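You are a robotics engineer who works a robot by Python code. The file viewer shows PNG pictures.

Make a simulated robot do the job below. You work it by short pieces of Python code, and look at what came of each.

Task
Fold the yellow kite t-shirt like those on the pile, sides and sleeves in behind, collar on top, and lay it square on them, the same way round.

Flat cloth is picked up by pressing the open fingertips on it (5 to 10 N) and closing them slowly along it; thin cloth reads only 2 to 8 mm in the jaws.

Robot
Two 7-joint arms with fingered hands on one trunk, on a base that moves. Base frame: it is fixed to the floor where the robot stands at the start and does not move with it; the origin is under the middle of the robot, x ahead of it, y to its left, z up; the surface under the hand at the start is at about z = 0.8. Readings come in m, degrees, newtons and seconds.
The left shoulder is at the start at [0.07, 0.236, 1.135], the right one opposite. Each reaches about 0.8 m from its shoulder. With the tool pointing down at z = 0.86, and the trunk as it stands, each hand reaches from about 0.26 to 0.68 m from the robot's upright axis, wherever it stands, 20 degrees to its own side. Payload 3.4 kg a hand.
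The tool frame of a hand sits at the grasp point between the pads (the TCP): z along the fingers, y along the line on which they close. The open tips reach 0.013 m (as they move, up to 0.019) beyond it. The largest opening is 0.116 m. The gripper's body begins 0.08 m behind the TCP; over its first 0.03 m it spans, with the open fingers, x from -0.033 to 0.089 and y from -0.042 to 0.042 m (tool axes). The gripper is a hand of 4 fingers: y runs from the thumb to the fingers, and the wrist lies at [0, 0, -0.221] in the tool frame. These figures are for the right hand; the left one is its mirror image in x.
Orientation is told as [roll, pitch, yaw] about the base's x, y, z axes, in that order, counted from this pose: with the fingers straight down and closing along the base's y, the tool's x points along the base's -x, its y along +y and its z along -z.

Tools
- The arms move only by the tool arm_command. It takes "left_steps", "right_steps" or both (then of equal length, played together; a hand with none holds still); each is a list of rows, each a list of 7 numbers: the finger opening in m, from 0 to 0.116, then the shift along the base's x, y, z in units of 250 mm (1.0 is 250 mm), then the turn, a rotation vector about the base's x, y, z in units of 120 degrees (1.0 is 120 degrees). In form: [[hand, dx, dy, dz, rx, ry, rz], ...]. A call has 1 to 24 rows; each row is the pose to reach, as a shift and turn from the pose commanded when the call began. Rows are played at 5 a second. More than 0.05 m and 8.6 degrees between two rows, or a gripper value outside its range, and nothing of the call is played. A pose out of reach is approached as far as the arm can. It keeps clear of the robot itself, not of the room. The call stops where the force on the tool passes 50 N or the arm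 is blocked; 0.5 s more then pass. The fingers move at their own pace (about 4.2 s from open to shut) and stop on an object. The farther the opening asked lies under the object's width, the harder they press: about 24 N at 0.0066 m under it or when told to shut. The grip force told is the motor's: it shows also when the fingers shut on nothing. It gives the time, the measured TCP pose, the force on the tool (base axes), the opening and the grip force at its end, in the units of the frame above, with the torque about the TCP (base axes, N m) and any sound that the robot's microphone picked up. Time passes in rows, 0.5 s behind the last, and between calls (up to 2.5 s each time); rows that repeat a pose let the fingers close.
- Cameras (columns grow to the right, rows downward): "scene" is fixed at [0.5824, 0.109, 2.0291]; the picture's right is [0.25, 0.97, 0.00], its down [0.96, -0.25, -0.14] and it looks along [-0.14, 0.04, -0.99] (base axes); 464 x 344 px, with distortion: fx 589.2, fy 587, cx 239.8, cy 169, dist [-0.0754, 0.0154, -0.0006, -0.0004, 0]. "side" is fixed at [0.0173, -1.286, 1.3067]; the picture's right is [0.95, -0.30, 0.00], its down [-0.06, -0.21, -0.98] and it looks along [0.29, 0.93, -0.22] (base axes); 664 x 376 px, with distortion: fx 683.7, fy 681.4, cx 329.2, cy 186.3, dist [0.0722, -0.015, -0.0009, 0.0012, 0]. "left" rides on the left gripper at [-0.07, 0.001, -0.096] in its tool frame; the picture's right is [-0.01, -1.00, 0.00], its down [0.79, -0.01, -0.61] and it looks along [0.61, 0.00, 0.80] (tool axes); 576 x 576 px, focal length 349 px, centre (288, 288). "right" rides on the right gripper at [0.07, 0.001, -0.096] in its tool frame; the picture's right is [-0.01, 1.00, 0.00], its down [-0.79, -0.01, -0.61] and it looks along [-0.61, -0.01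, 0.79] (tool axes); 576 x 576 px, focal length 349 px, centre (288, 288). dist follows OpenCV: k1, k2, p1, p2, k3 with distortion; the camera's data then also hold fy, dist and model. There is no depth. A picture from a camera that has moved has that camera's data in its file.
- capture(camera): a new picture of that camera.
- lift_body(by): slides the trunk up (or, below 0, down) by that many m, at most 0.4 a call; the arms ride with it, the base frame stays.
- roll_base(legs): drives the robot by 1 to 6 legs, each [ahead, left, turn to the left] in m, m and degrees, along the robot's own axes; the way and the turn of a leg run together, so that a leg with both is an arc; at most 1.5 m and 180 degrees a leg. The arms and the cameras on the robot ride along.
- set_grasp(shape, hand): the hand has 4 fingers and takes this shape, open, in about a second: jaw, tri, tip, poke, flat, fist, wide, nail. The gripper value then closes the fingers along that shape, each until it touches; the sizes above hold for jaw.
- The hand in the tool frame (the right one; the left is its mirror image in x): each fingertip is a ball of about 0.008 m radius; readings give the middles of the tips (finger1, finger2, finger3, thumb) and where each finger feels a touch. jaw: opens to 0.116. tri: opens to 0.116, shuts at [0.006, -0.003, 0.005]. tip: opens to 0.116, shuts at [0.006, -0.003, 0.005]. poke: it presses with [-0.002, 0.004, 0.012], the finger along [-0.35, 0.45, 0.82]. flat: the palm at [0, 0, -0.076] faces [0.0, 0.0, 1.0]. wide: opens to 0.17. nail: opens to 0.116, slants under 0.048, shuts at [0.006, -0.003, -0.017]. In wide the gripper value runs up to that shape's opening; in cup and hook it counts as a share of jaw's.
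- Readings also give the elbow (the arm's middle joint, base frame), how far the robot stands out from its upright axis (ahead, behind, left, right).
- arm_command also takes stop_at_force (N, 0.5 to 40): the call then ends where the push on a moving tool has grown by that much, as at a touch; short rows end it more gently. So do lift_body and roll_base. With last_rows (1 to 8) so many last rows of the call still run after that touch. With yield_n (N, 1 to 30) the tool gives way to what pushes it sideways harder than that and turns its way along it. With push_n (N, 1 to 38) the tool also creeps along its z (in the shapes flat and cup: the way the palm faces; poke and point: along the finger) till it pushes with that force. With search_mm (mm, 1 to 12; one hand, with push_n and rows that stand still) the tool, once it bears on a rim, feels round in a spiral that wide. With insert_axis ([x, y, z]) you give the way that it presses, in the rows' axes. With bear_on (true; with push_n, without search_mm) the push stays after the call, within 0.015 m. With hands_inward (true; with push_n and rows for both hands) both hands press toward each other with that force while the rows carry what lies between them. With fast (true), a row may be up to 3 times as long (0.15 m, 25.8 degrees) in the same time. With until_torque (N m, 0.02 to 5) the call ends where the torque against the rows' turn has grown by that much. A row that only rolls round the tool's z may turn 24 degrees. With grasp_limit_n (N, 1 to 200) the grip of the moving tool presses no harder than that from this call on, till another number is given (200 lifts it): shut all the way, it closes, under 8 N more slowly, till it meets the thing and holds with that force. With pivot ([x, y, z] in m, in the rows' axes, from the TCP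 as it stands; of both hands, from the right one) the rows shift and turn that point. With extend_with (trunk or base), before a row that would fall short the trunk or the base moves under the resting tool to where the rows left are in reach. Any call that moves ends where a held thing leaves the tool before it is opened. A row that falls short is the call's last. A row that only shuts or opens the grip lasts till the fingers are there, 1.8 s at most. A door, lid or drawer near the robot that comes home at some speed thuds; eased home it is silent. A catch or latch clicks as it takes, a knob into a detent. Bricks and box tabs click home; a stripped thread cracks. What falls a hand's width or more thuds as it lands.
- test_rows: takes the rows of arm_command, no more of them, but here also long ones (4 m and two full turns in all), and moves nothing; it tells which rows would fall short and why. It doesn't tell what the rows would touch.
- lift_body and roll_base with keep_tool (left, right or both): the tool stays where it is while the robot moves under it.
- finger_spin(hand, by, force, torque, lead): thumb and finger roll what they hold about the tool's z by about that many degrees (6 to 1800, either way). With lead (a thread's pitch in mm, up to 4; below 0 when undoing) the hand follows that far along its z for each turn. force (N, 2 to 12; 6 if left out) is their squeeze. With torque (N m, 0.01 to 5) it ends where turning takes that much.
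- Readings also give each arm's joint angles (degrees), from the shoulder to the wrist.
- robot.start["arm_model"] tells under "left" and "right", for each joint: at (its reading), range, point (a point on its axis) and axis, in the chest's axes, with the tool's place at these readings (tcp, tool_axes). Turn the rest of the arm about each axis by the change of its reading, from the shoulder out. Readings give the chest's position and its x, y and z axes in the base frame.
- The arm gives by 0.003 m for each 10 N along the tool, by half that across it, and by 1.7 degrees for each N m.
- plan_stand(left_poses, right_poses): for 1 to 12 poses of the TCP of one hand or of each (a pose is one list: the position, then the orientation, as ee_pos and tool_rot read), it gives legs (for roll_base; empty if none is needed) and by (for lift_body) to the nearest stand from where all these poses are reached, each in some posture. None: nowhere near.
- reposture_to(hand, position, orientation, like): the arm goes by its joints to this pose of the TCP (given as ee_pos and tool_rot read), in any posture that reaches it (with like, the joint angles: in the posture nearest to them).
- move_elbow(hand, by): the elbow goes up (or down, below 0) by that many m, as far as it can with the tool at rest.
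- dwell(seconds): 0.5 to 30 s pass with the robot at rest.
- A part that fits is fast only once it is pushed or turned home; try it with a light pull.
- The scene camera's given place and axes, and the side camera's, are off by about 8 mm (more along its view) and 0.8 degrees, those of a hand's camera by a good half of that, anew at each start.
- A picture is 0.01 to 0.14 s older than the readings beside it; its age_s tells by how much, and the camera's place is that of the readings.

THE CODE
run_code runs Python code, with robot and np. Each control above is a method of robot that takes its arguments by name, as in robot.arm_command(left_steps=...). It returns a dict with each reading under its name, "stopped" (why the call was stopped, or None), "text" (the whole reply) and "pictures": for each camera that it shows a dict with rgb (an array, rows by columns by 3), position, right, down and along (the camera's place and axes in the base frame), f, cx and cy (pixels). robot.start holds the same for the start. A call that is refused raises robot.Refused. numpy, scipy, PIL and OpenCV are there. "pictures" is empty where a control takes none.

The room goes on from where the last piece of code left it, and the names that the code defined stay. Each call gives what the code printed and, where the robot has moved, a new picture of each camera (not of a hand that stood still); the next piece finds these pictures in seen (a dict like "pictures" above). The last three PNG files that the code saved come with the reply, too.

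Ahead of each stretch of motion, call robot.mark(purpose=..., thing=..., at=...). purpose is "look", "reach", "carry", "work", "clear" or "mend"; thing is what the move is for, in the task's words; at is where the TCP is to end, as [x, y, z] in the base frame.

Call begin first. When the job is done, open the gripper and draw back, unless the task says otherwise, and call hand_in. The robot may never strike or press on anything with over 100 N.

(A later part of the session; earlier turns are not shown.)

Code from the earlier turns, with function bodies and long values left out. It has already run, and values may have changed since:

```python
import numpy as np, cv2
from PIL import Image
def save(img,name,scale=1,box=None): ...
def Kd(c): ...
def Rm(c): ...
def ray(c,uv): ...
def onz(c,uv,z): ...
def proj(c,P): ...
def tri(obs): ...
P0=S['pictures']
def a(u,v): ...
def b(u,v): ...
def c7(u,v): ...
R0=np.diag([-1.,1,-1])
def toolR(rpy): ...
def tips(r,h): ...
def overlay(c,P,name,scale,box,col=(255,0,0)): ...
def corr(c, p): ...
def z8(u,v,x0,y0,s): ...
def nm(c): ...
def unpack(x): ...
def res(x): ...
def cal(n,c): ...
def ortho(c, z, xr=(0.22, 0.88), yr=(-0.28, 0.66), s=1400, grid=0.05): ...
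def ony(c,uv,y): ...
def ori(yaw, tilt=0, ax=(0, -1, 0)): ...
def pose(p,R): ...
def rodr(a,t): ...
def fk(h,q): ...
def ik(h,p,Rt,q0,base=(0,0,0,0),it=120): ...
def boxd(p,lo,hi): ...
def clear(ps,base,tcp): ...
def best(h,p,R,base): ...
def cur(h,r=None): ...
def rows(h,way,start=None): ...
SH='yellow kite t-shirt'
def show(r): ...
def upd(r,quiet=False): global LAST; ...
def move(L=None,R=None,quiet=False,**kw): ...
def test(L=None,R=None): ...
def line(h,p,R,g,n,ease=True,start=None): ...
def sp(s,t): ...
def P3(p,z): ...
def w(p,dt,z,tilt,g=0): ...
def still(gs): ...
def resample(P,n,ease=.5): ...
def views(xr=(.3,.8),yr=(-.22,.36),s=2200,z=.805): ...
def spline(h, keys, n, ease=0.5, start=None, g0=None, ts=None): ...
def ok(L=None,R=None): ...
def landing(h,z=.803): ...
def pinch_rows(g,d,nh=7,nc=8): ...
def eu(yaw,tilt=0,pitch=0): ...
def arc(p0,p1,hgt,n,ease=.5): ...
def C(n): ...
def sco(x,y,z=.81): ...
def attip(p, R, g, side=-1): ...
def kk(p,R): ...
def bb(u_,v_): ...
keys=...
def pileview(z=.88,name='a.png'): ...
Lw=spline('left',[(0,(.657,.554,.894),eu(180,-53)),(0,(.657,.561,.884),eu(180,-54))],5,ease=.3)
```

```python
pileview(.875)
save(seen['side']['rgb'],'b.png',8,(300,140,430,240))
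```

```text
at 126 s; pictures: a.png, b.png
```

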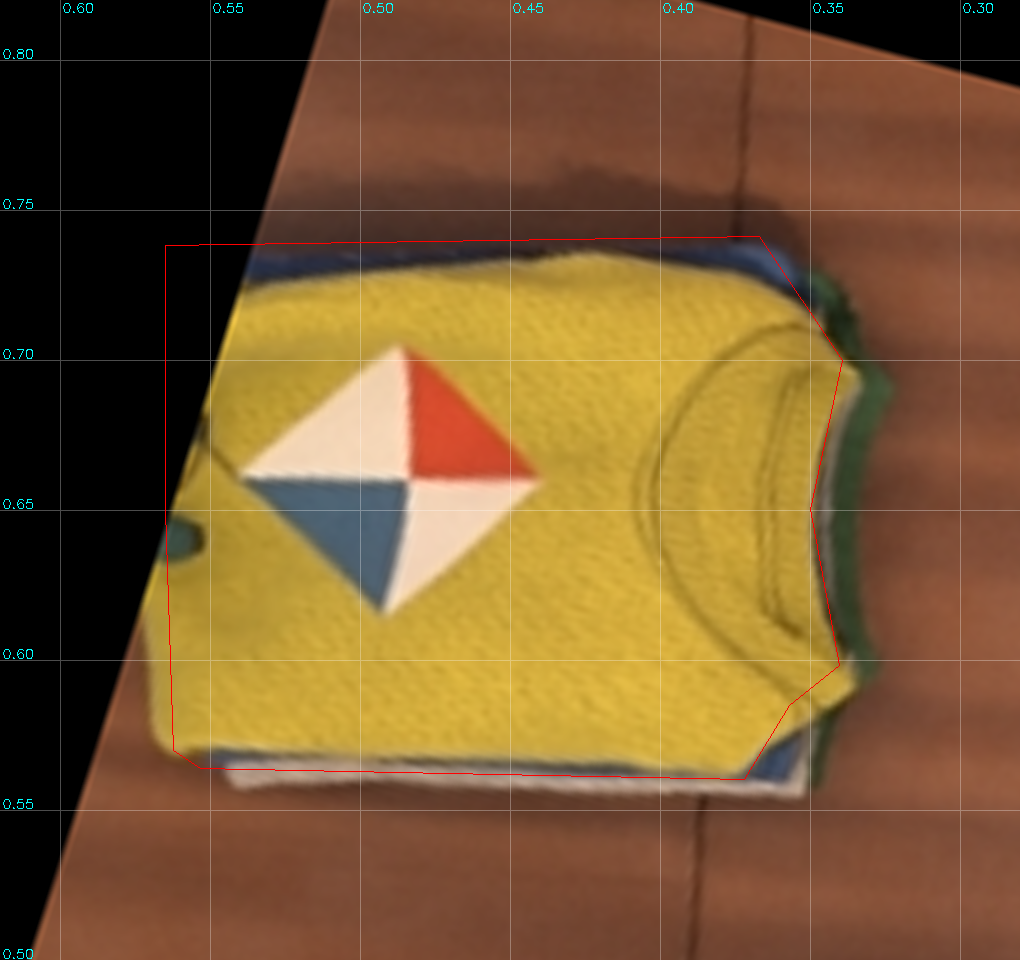

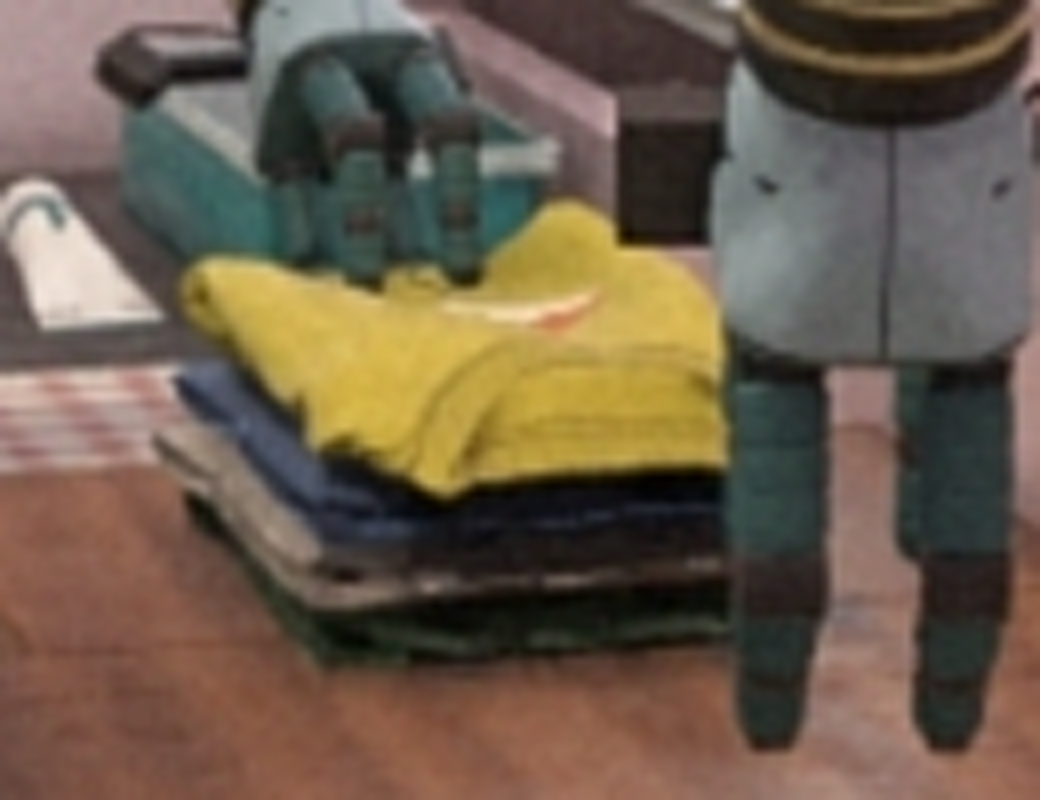

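```python
p,Rc=cur('left');M=Rc.as_matrix()@R0;zt_,yt=M[:,2],M[:,1];print(zt_,yt)
seq=[(.016,0,0,54),(.022,0,0,54),(.029,.002,0,54),(.036,.006,0,53),(.042,.013,0,51),(.046,.022,0,48),(.046,.032,.003,44),(.046,.042,.012,39),(.046,.048,.028,33),(.046,.05,.048,27),(.046,.05,.066,22)]
Lw=[(g,p+yt*(g-.011)/2*.8-zt_*b_+[0,0,dz],eu(180,-t)) for g,b_,dz,t in seq]
if ok(Lw):
    robot.mark(purpose='clear',thing='folded '+SH,at=list(map(float,Lw[-1][1])))
    r=move(Lw)
```

```text
[-0.0039 -0.8111 -0.585 ] [-0.0006 -0.585   0.8111]
t 132.4 stopped None base [0.1661, 0.1844, 0.0] trunk [0.1701, 0.1831, 1.2145]
  left [0.6572, 0.5925, 0.9905] [21.9, 0.1, 180.0] F [-0.5, -0.4, 0.7] w 0.0462 gf 0.1 q [ 94.  72. -99.  76. -66.  84.  92.]
  right [0.4798, -0.2388, 0.9904] [-20.0, 0.1, 160.0] F [0.7, -0.8, 0.5] w 0.0493 gf 0.1 q [ 68. 116. -78. 121. -67.  71. -69.]
at 132 s; pictures: scene, left, side
```

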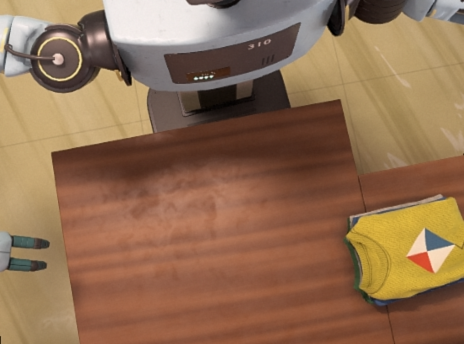

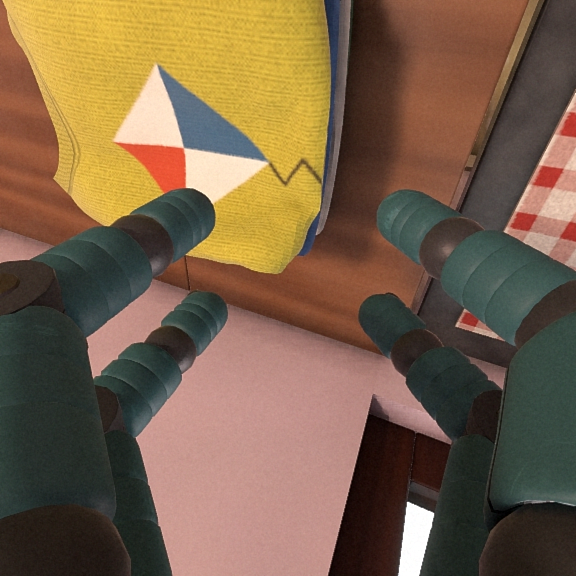

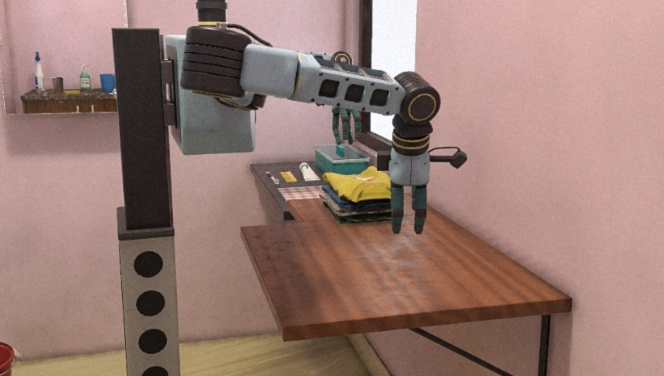

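```python
pileview(.88)
save(seen['side']['rgb'],'b.png',8,(300,140,430,240))
```

```text
at 132 s; pictures: a.png, b.png
```

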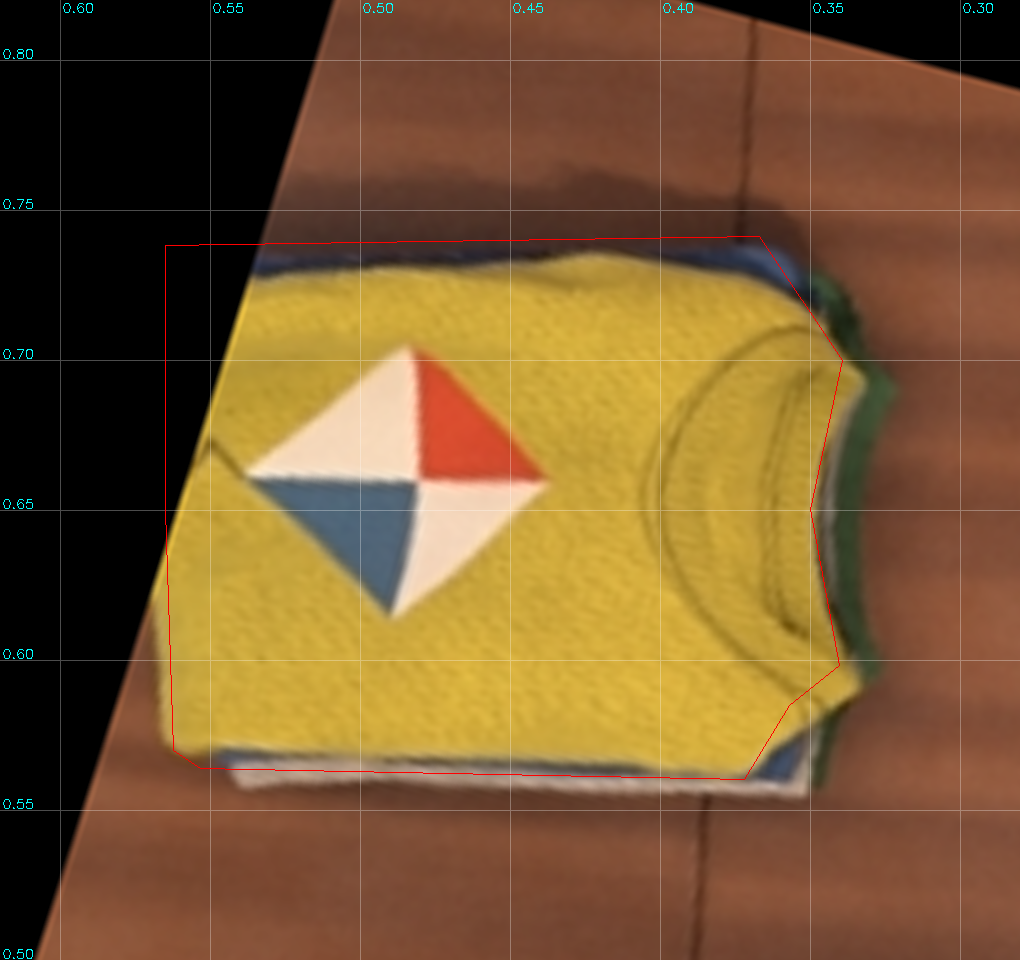

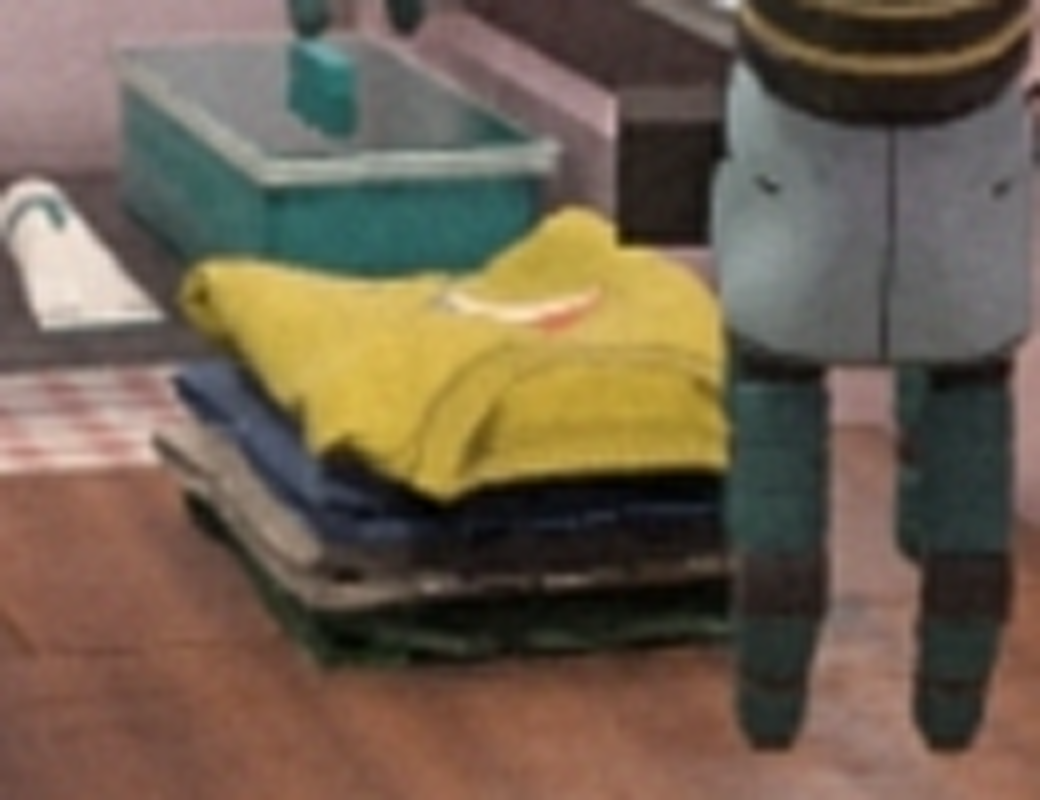

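```python
cl,cs,cc=C('left'),C('side'),C('scene')
def b8(u_,v_): return ((u_+.5)/8-.5+300,(v_+.5)/8-.5+140)
print('far corner',tri([(cs,b8(575,207)),(cl,(280,268))]), ony(cs,b8(575,207),.55))
print('near corner',tri([(cs,b8(195,268)),(cc,sco(.571,.563,.88))]))
print('kite tail',tri([(cc,sco(.661,.538,.88)),(cl,(269,162))]))
print('kite top',tri([(cc,sco(.659,.437,.88)),(cl,(113,141))]))
print('kite near',tri([(cc,sco(.614,.490,.88)),(cl,(157,64))]))
print('kite far',tri([(cc,sco(.705,.484,.88)),(cs,b8(603,288))]))
print('collar tip near',tri([(cc,sco(.590,.333,.88)),(cs,b8(445,500))]))
print('collar front',tri([(cc,sco(.655,.406,.88)),(cs,b8(590,340))]))
save(seen['left']['rgb'],'a.png',3,(0,0,400,320))
```

```text
far corner (array([0.7189, 0.5513, 0.9075]), [array([-0.1,  0.1]), array([-0.2,  0.4])]) [0.7186 0.55   0.908 ]
near corner (array([0.5731, 0.557 , 0.8935]), [array([-0.7, -0.1]), array([-0.1,  1. ])])
kite tail (array([0.6607, 0.5358, 0.8862]), [array([0.1, 0.1]), array([-0.1, -0.3])])
kite top (array([0.6574, 0.4317, 0.8986]), [array([-0.1, -0.1]), array([0.2, 0.5])])
kite near (array([0.6132, 0.4823, 0.9037]), [array([-0. , -0.1]), array([0.1, 0.3])])
kite far (array([0.7031, 0.4799, 0.8932]), [array([ 0. , -0.2]), array([0.2, 0. ])])
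collar tip near (array([0.5912, 0.3364, 0.8601]), [array([-0.1,  0.6]), array([-0.4, -0. ])])
collar front (array([0.6599, 0.3998, 0.8952]), [array([-0.3,  3.3]), array([-2.4, -0.1])])
at 132 s; pictures: a.png
```

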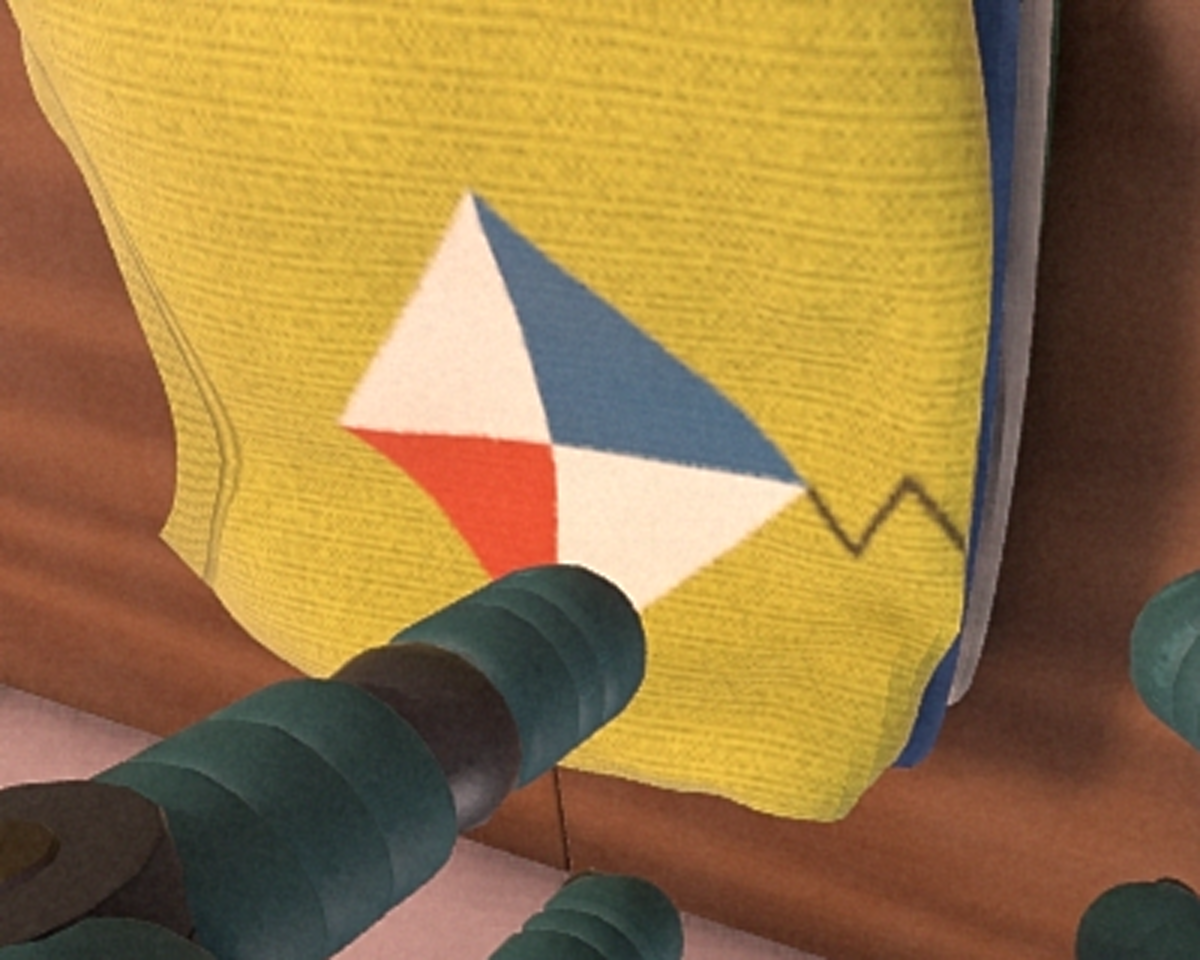

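```python
robot.mark(purpose='work',thing='folded '+SH,at=[.649,.528,.877])
Lw=spline('left',[(.10,(.654,.565,.975),eu(140,-8)),(.116,(.650,.535,.95),eu(100)),(.116,(.649,.528,.925),eu(90))],16,ease=.25,g0=.06)
if ok(Lw):
    r=move(Lw)
    st=[[.116,0,0,-dz/.25,0,0,0] for dz in(.012,.024,.034,.042,.047,.052,.056)]
    r=upd(robot.arm_command(left_steps=st,stop_at_force=6))
```

```text
t 136.1 stopped None base [0.1661, 0.1844, 0.0] trunk [0.1702, 0.1827, 1.2154]
  left [0.6483, 0.5281, 0.9251] [0.3, -0.2, 89.9] F [0.1, 0.2, 1.0] w 0.1156 gf 0.0 q [  91.   65. -103.   96.  -91.   78.   31.]
  right [0.4799, -0.239, 0.9902] [-20.0, 0.1, 160.0] F [0.7, -0.7, 0.5] w 0.0493 gf 0.1 q [ 68. 116. -78. 121. -67.  70. -69.]
t 138.8 stopped stopped in row 6 (left hand): the force on the tool changed by as much as was asked; the commanded pose now lies on the row's line, as far along as the tool got base [0.1661, 0.1845, 0.0] trunk [0.1699, 0.1824, 1.2141]
  left [0.6488, 0.5274, 0.885] [0.3, -0.2, 90.0] F [-1.2, -0.9, 5.3] w 0.1159 gf 0.2 q [  88.   63. -107.   94.  -92.   72.   31.]
  right [0.4802, -0.2393, 0.9899] [-20.0, 0.0, 160.0] F [0.6, -0.7, 0.1] w 0.0493 gf 0.0 q [ 68. 116. -78. 121. -67.  71. -69.]
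at 139 s; pictures: scene, left, side
```

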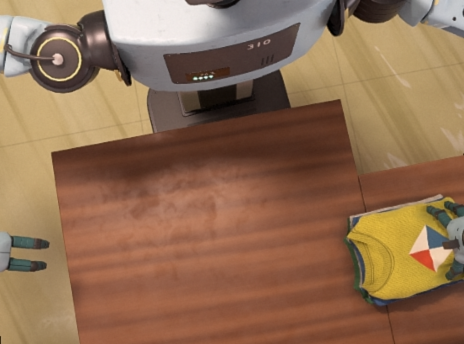

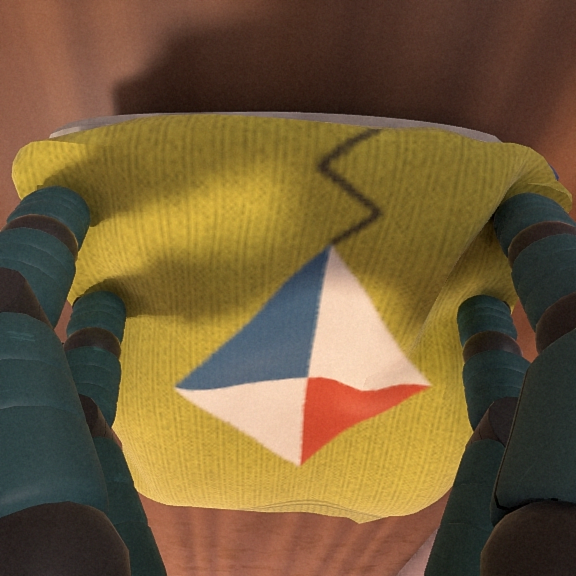

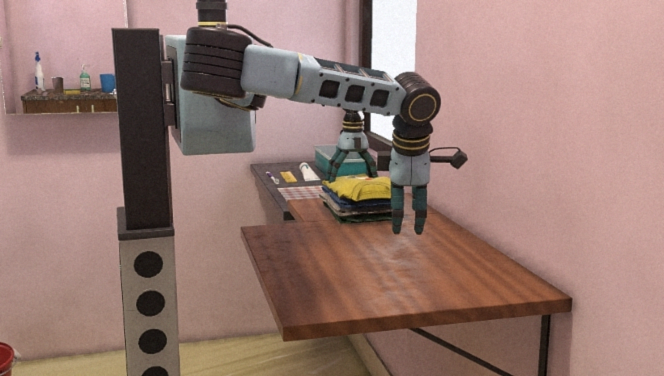

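```python
robot.mark(purpose='work',thing='folded '+SH,at=[.647,.455,.885])
p,_=cur('left')
up=[(.116,p+[0,0,dz],eu(90)) for dz in(.008,.022)]
Lw=up+spline('left',[(.10,(.648,.515,.93),eu(90)),(.08,(.647,.47,.94),eu(90)),(.07,(.647,.455,.93),eu(90))],8,ease=.25,start=up[-1][1:],g0=.116)
if ok(Lw): r=move(Lw)
```

```text
t 142.2 stopped None base [0.1661, 0.1844, 0.0] trunk [0.1702, 0.1824, 1.2142]
  left [0.6468, 0.4555, 0.9292] [-0.2, -0.1, 90.0] F [-0.2, -0.5, 0.4] w 0.0697 gf 0.1 q [  91.   58. -103.  101.  -92.   78.   43.]
  right [0.4798, -0.2393, 0.9902] [-20.0, 0.1, 160.0] F [1.0, -0.2, 0.2] w 0.0493 gf 0.1 q [ 68. 116. -78. 121. -67.  71. -69.]
at 142 s; pictures: scene, left, side
```

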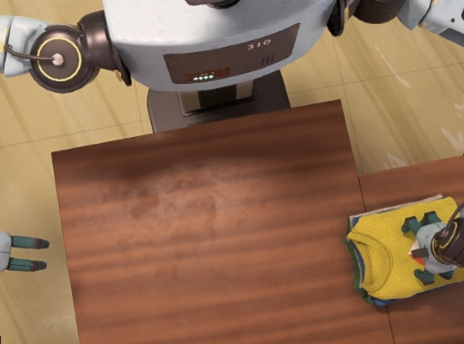

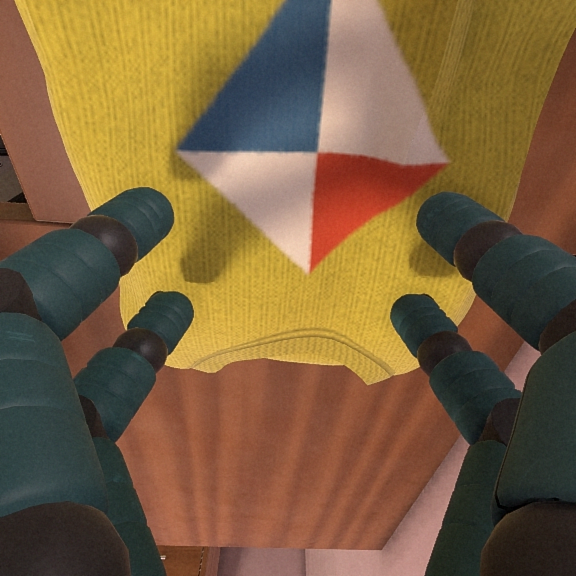

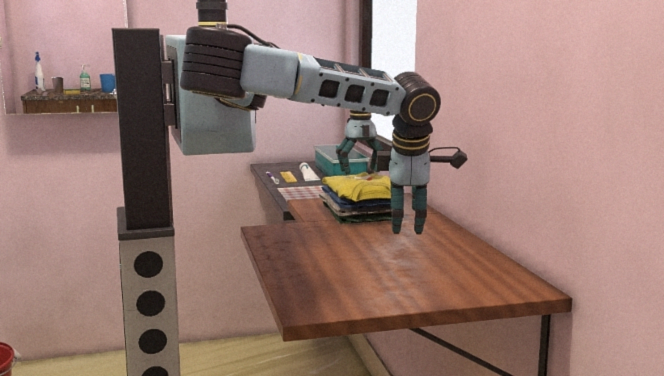

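```python
save(seen['side']['rgb'],'b.png',8,(300,140,430,240))
```

```text
at 142 s; pictures: b.png
```

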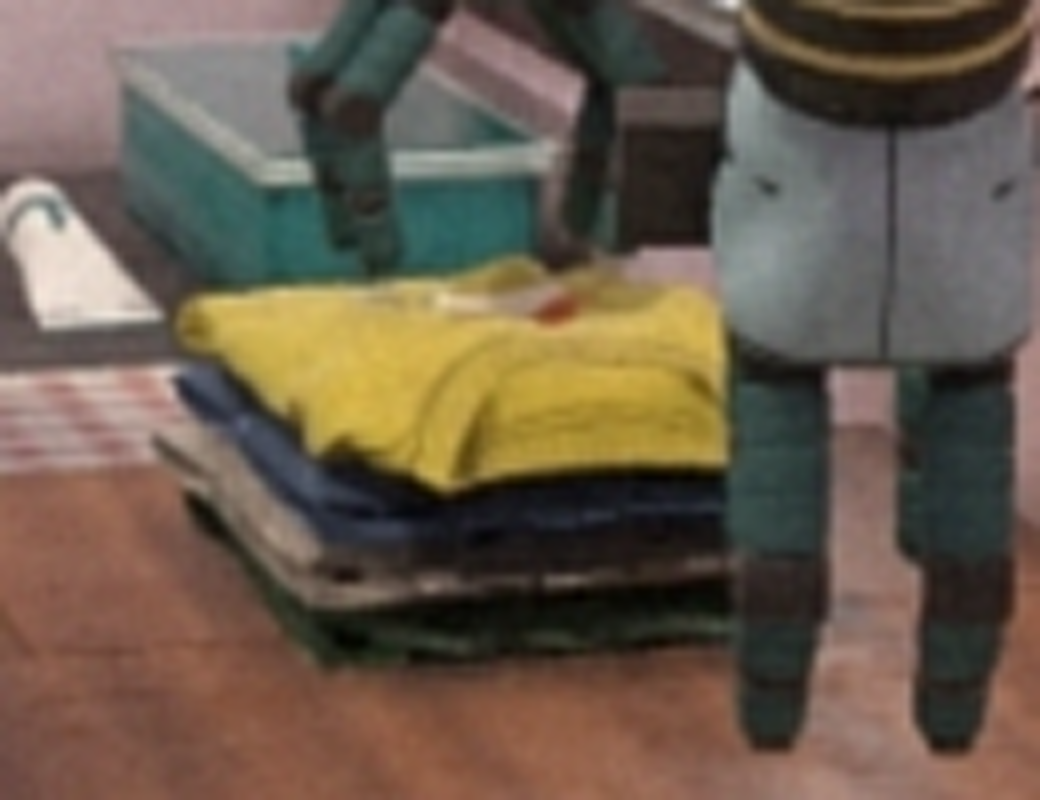

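```python
robot.mark(purpose='work',thing='folded '+SH,at=[.655,.447,.885])
st=[[.082,.008/.25*min(1,dz/.012),-.008/.25*min(1,dz/.012),-dz/.25,0,0,0] for dz in(.012,.024,.034,.040,.045,.050,.054)]
r=upd(robot.arm_command(left_steps=st,stop_at_force=6))
p,_=cur('left')
robot.mark(purpose='clear',thing='folded '+SH,at=[.64,.53,1.0])
up=[(.082,p+[0,0,dz],eu(90)) for dz in(.008,.022,.04)]
Lw=up+spline('left',[(.09,(.652,.46,.96),eu(90)),(.10,(.64,.53,1.0),eu(90))],6,ease=.25,start=up[-1][1:],g0=.082)
if ok(Lw): r=move(Lw)
```

```text
t 145.1 stopped stopped in row 7 (left hand): the force on the tool changed by as much as was asked; the commanded pose now lies on the row's line, as far along as the tool got base [0.1661, 0.1844, 0.0] trunk [0.1699, 0.182, 1.2135]
  left [0.6557, 0.4477, 0.889] [-0.2, 0.0, 90.0] F [-0.1, -0.4, 4.5] w 0.0819 gf 0.1 q [  89.   54. -106.   96.  -93.   73.   43.]
  right [0.4798, -0.2396, 0.9899] [-20.0, 0.1, 160.0] F [0.8, -0.4, -0.1] w 0.0493 gf 0.1 q [ 68. 116. -77. 121. -67.  71. -69.]
t 147.3 stopped None base [0.1661, 0.1844, 0.0] trunk [0.1699, 0.183, 1.2135]
  left [0.6397, 0.5306, 0.9988] [-0.3, 0.1, 90.0] F [0.3, -0.8, 0.2] w 0.1003 gf 0.1 q [ 99.  69. -99. 100. -87.  88.  31.]
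  right [0.4797, -0.2388, 0.9904] [-20.0, 0.1, 160.0] F [1.2, -0.4, 0.1] w 0.0493 gf 0.0 q [ 68. 116. -77. 121. -67.  71. -69.]
at 147 s; pictures: scene, left, side
```

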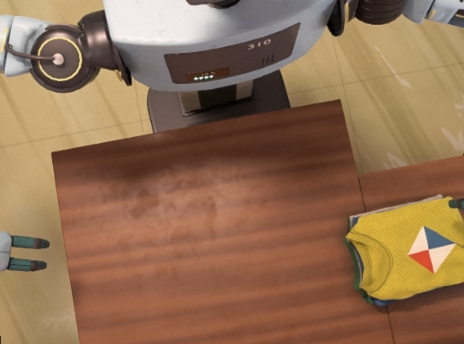

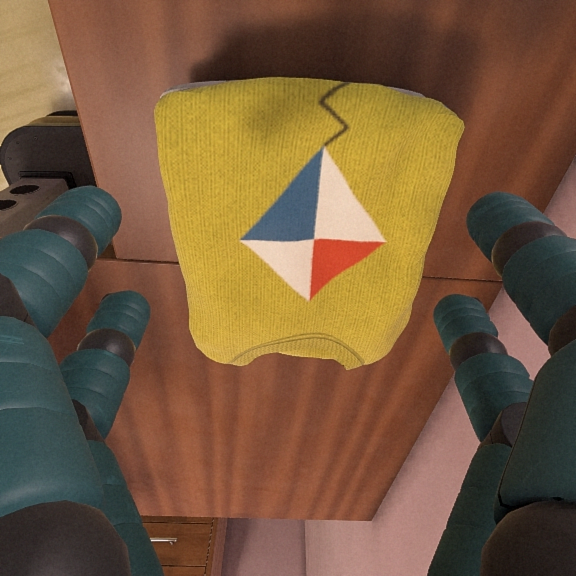

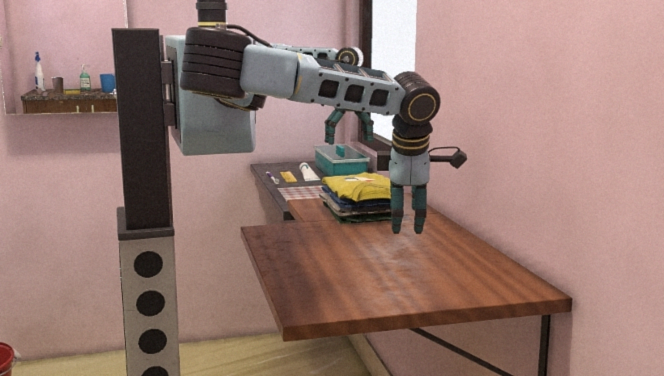

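```python
pileview(.878)
save(seen['side']['rgb'],'b.png',8,(300,140,430,240))
Image.fromarray(ortho(C('left'),.88,(.5,.82),(.28,.62),3000)).save('c.png')
```

```text
at 147 s; pictures: a.png, b.png, c.png
```

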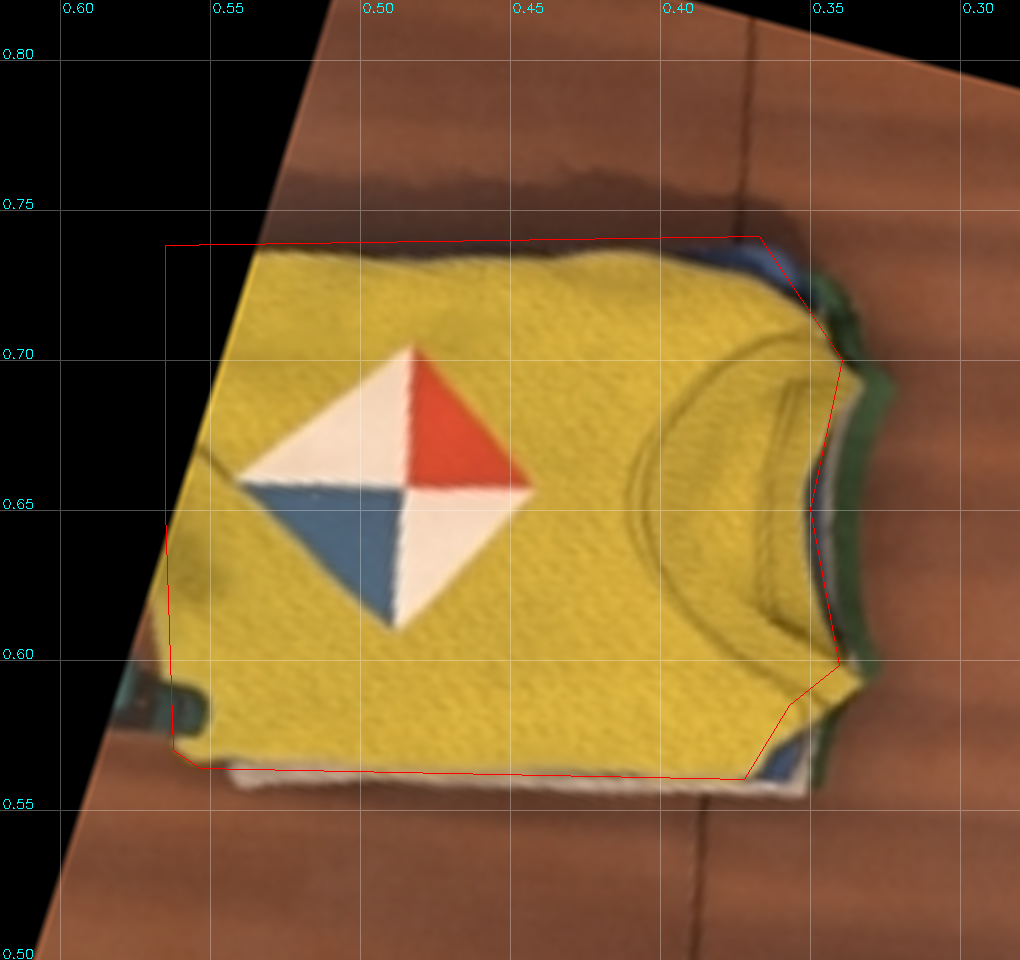

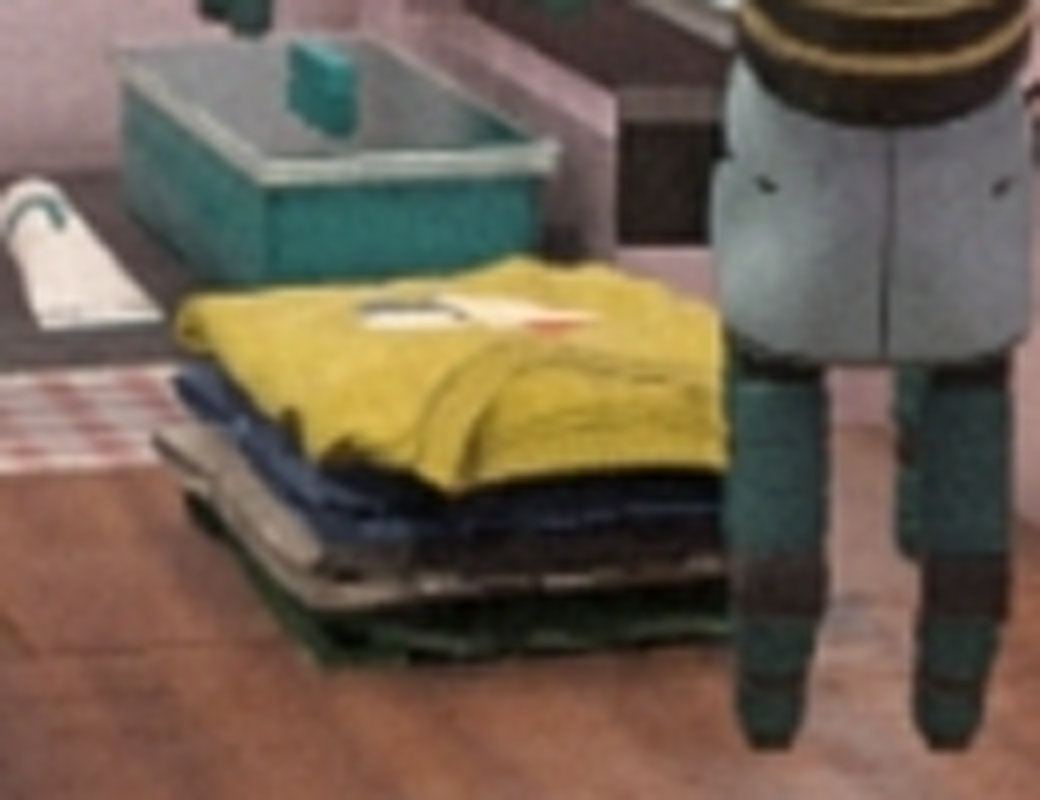

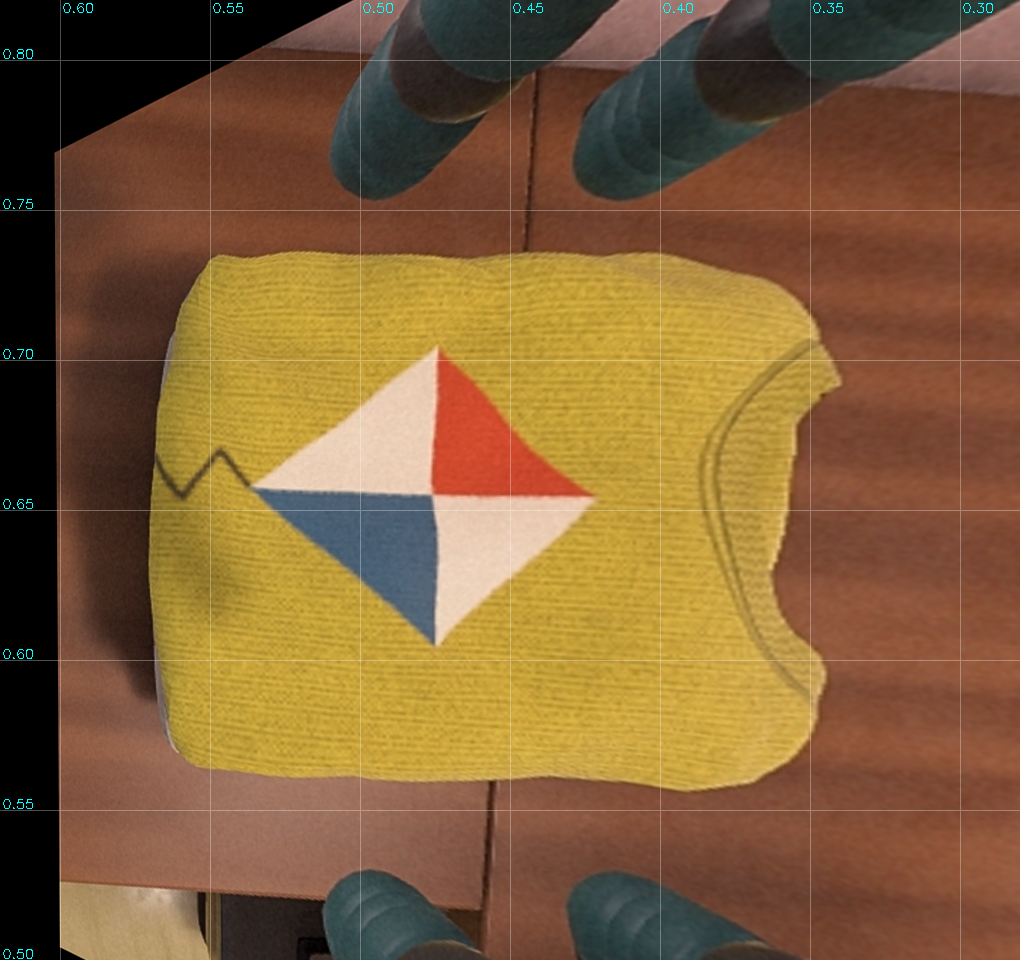

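```python
robot.mark(purpose='clear',thing='folded '+SH,at=[.50,.56,1.05])
Lw=line('left',(.50,.56,1.05),eu(90),.116,10)
pr,Rr=cur('right');Rw=[(.116,pr,Rr)]*10
if ok(Lw,Rw): r=move(Lw,Rw)
```

```text
t 150.5 stopped None base [0.1661, 0.1844, 0.0] trunk [0.1693, 0.1829, 1.2135]
  left [0.4999, 0.5604, 1.0499] [0.3, 0.2, 89.9] F [0.1, -0.7, 0.7] w 0.1159 gf 0.0 q [103.  97. -91. 128. -83. 101.  32.]
  right [0.4796, -0.2397, 0.9899] [-20.0, 0.1, 160.0] F [0.9, -0.6, 0.7] w 0.1159 gf 0.0 q [ 68. 116. -78. 121. -67.  71. -69.]
at 150 s; pictures: scene, right, left, side
```

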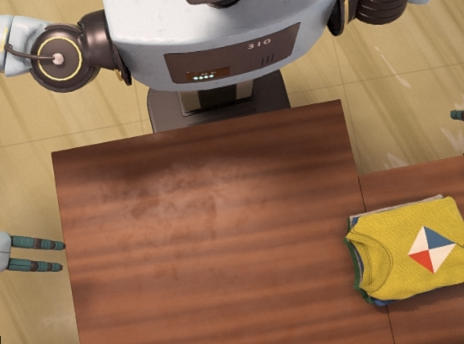

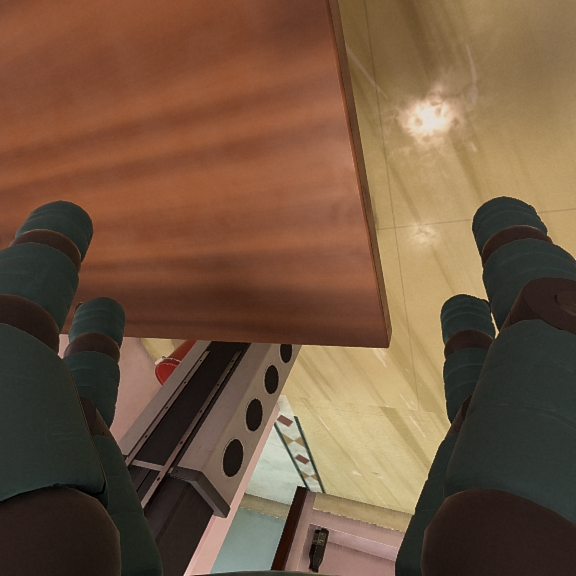

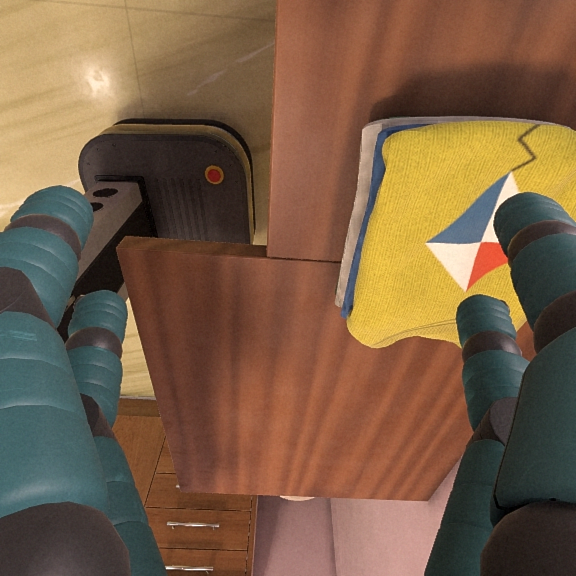

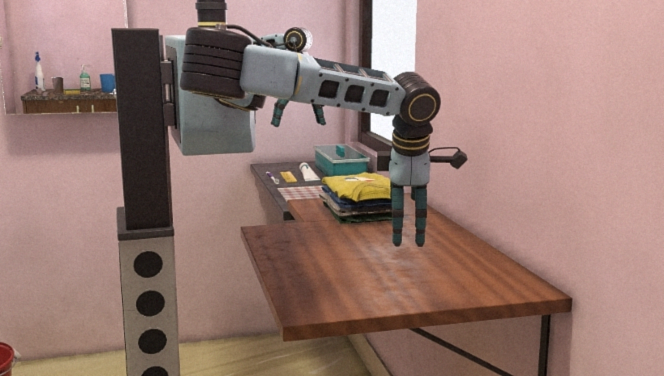

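```python
pileview(.878)
cl,cs,cc=C('left'),C('side'),C('scene')
print('collar front',tri([(cc,sco(.655,.411,.878)),(cs,b8(560,338))])[0],'kite near',tri([(cc,sco(.610,.489,.878)),(cs,b8(352,310))])[0],'far corner',ony(cs,b8(520,257),.545))
Image.fromarray(np.vstack([cv2.resize(P0['side']['rgb'][135:235,240:420],None,fx=5,fy=5,interpolation=cv2.INTER_CUBIC),cv2.resize(seen['side']['rgb'][135:235,240:420],None,fx=5,fy=5,interpolation=cv2.INTER_CUBIC)])).save('b.png')
```

```text
collar front [0.656  0.4059 0.8946] kite near [0.6101 0.4848 0.8906] far corner [0.6955 0.545  0.8917]
at 150 s; pictures: a.png, b.png
```

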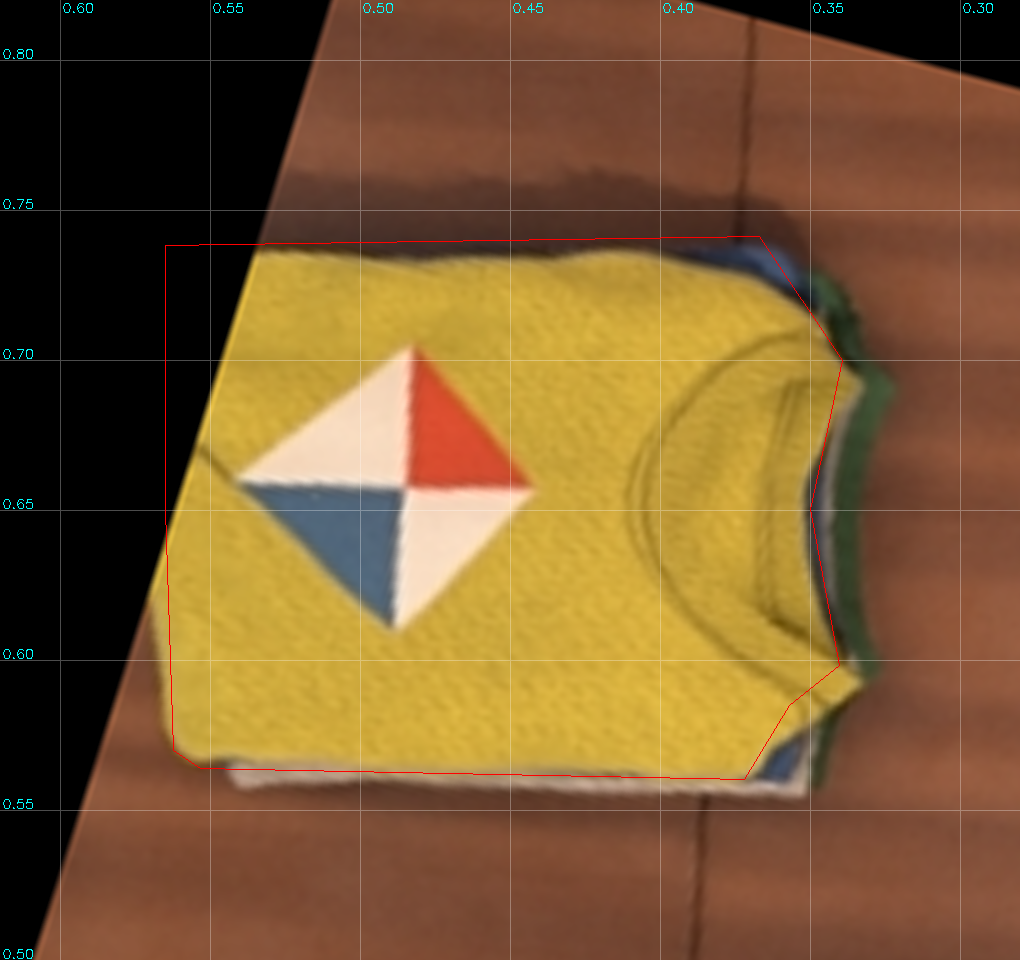

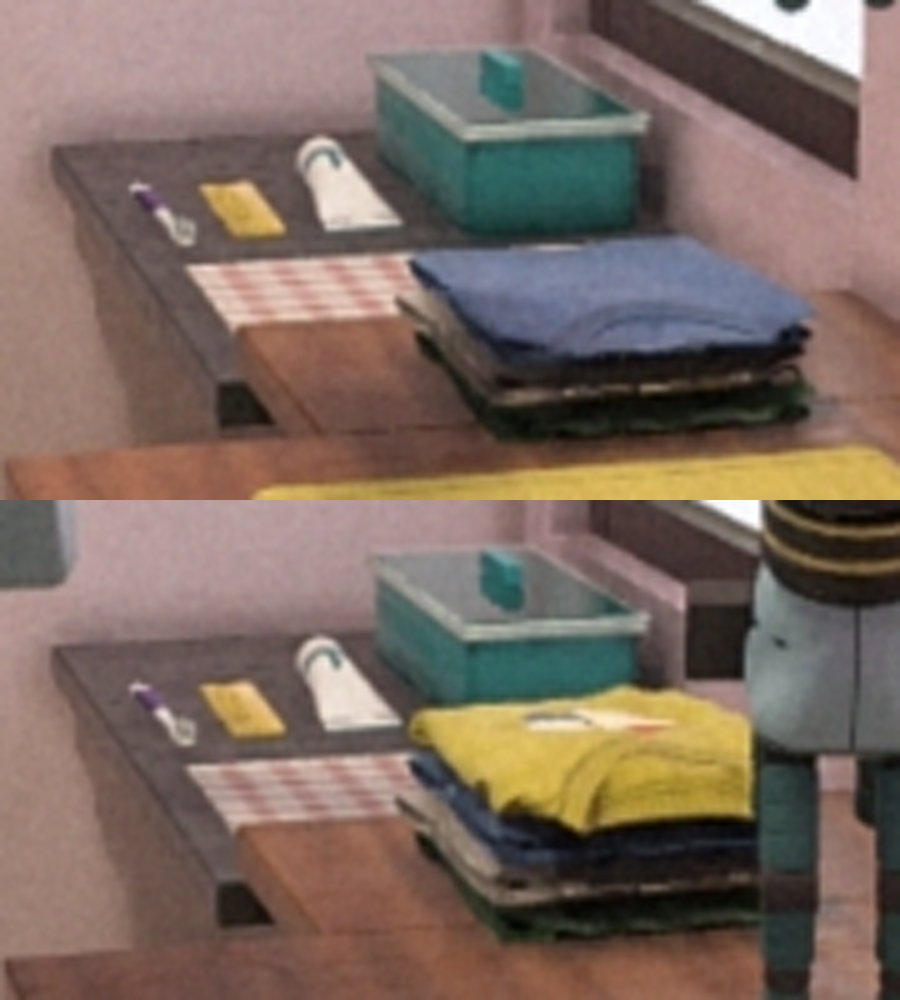

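Request:
hand_in()

```text
Handed in.
```

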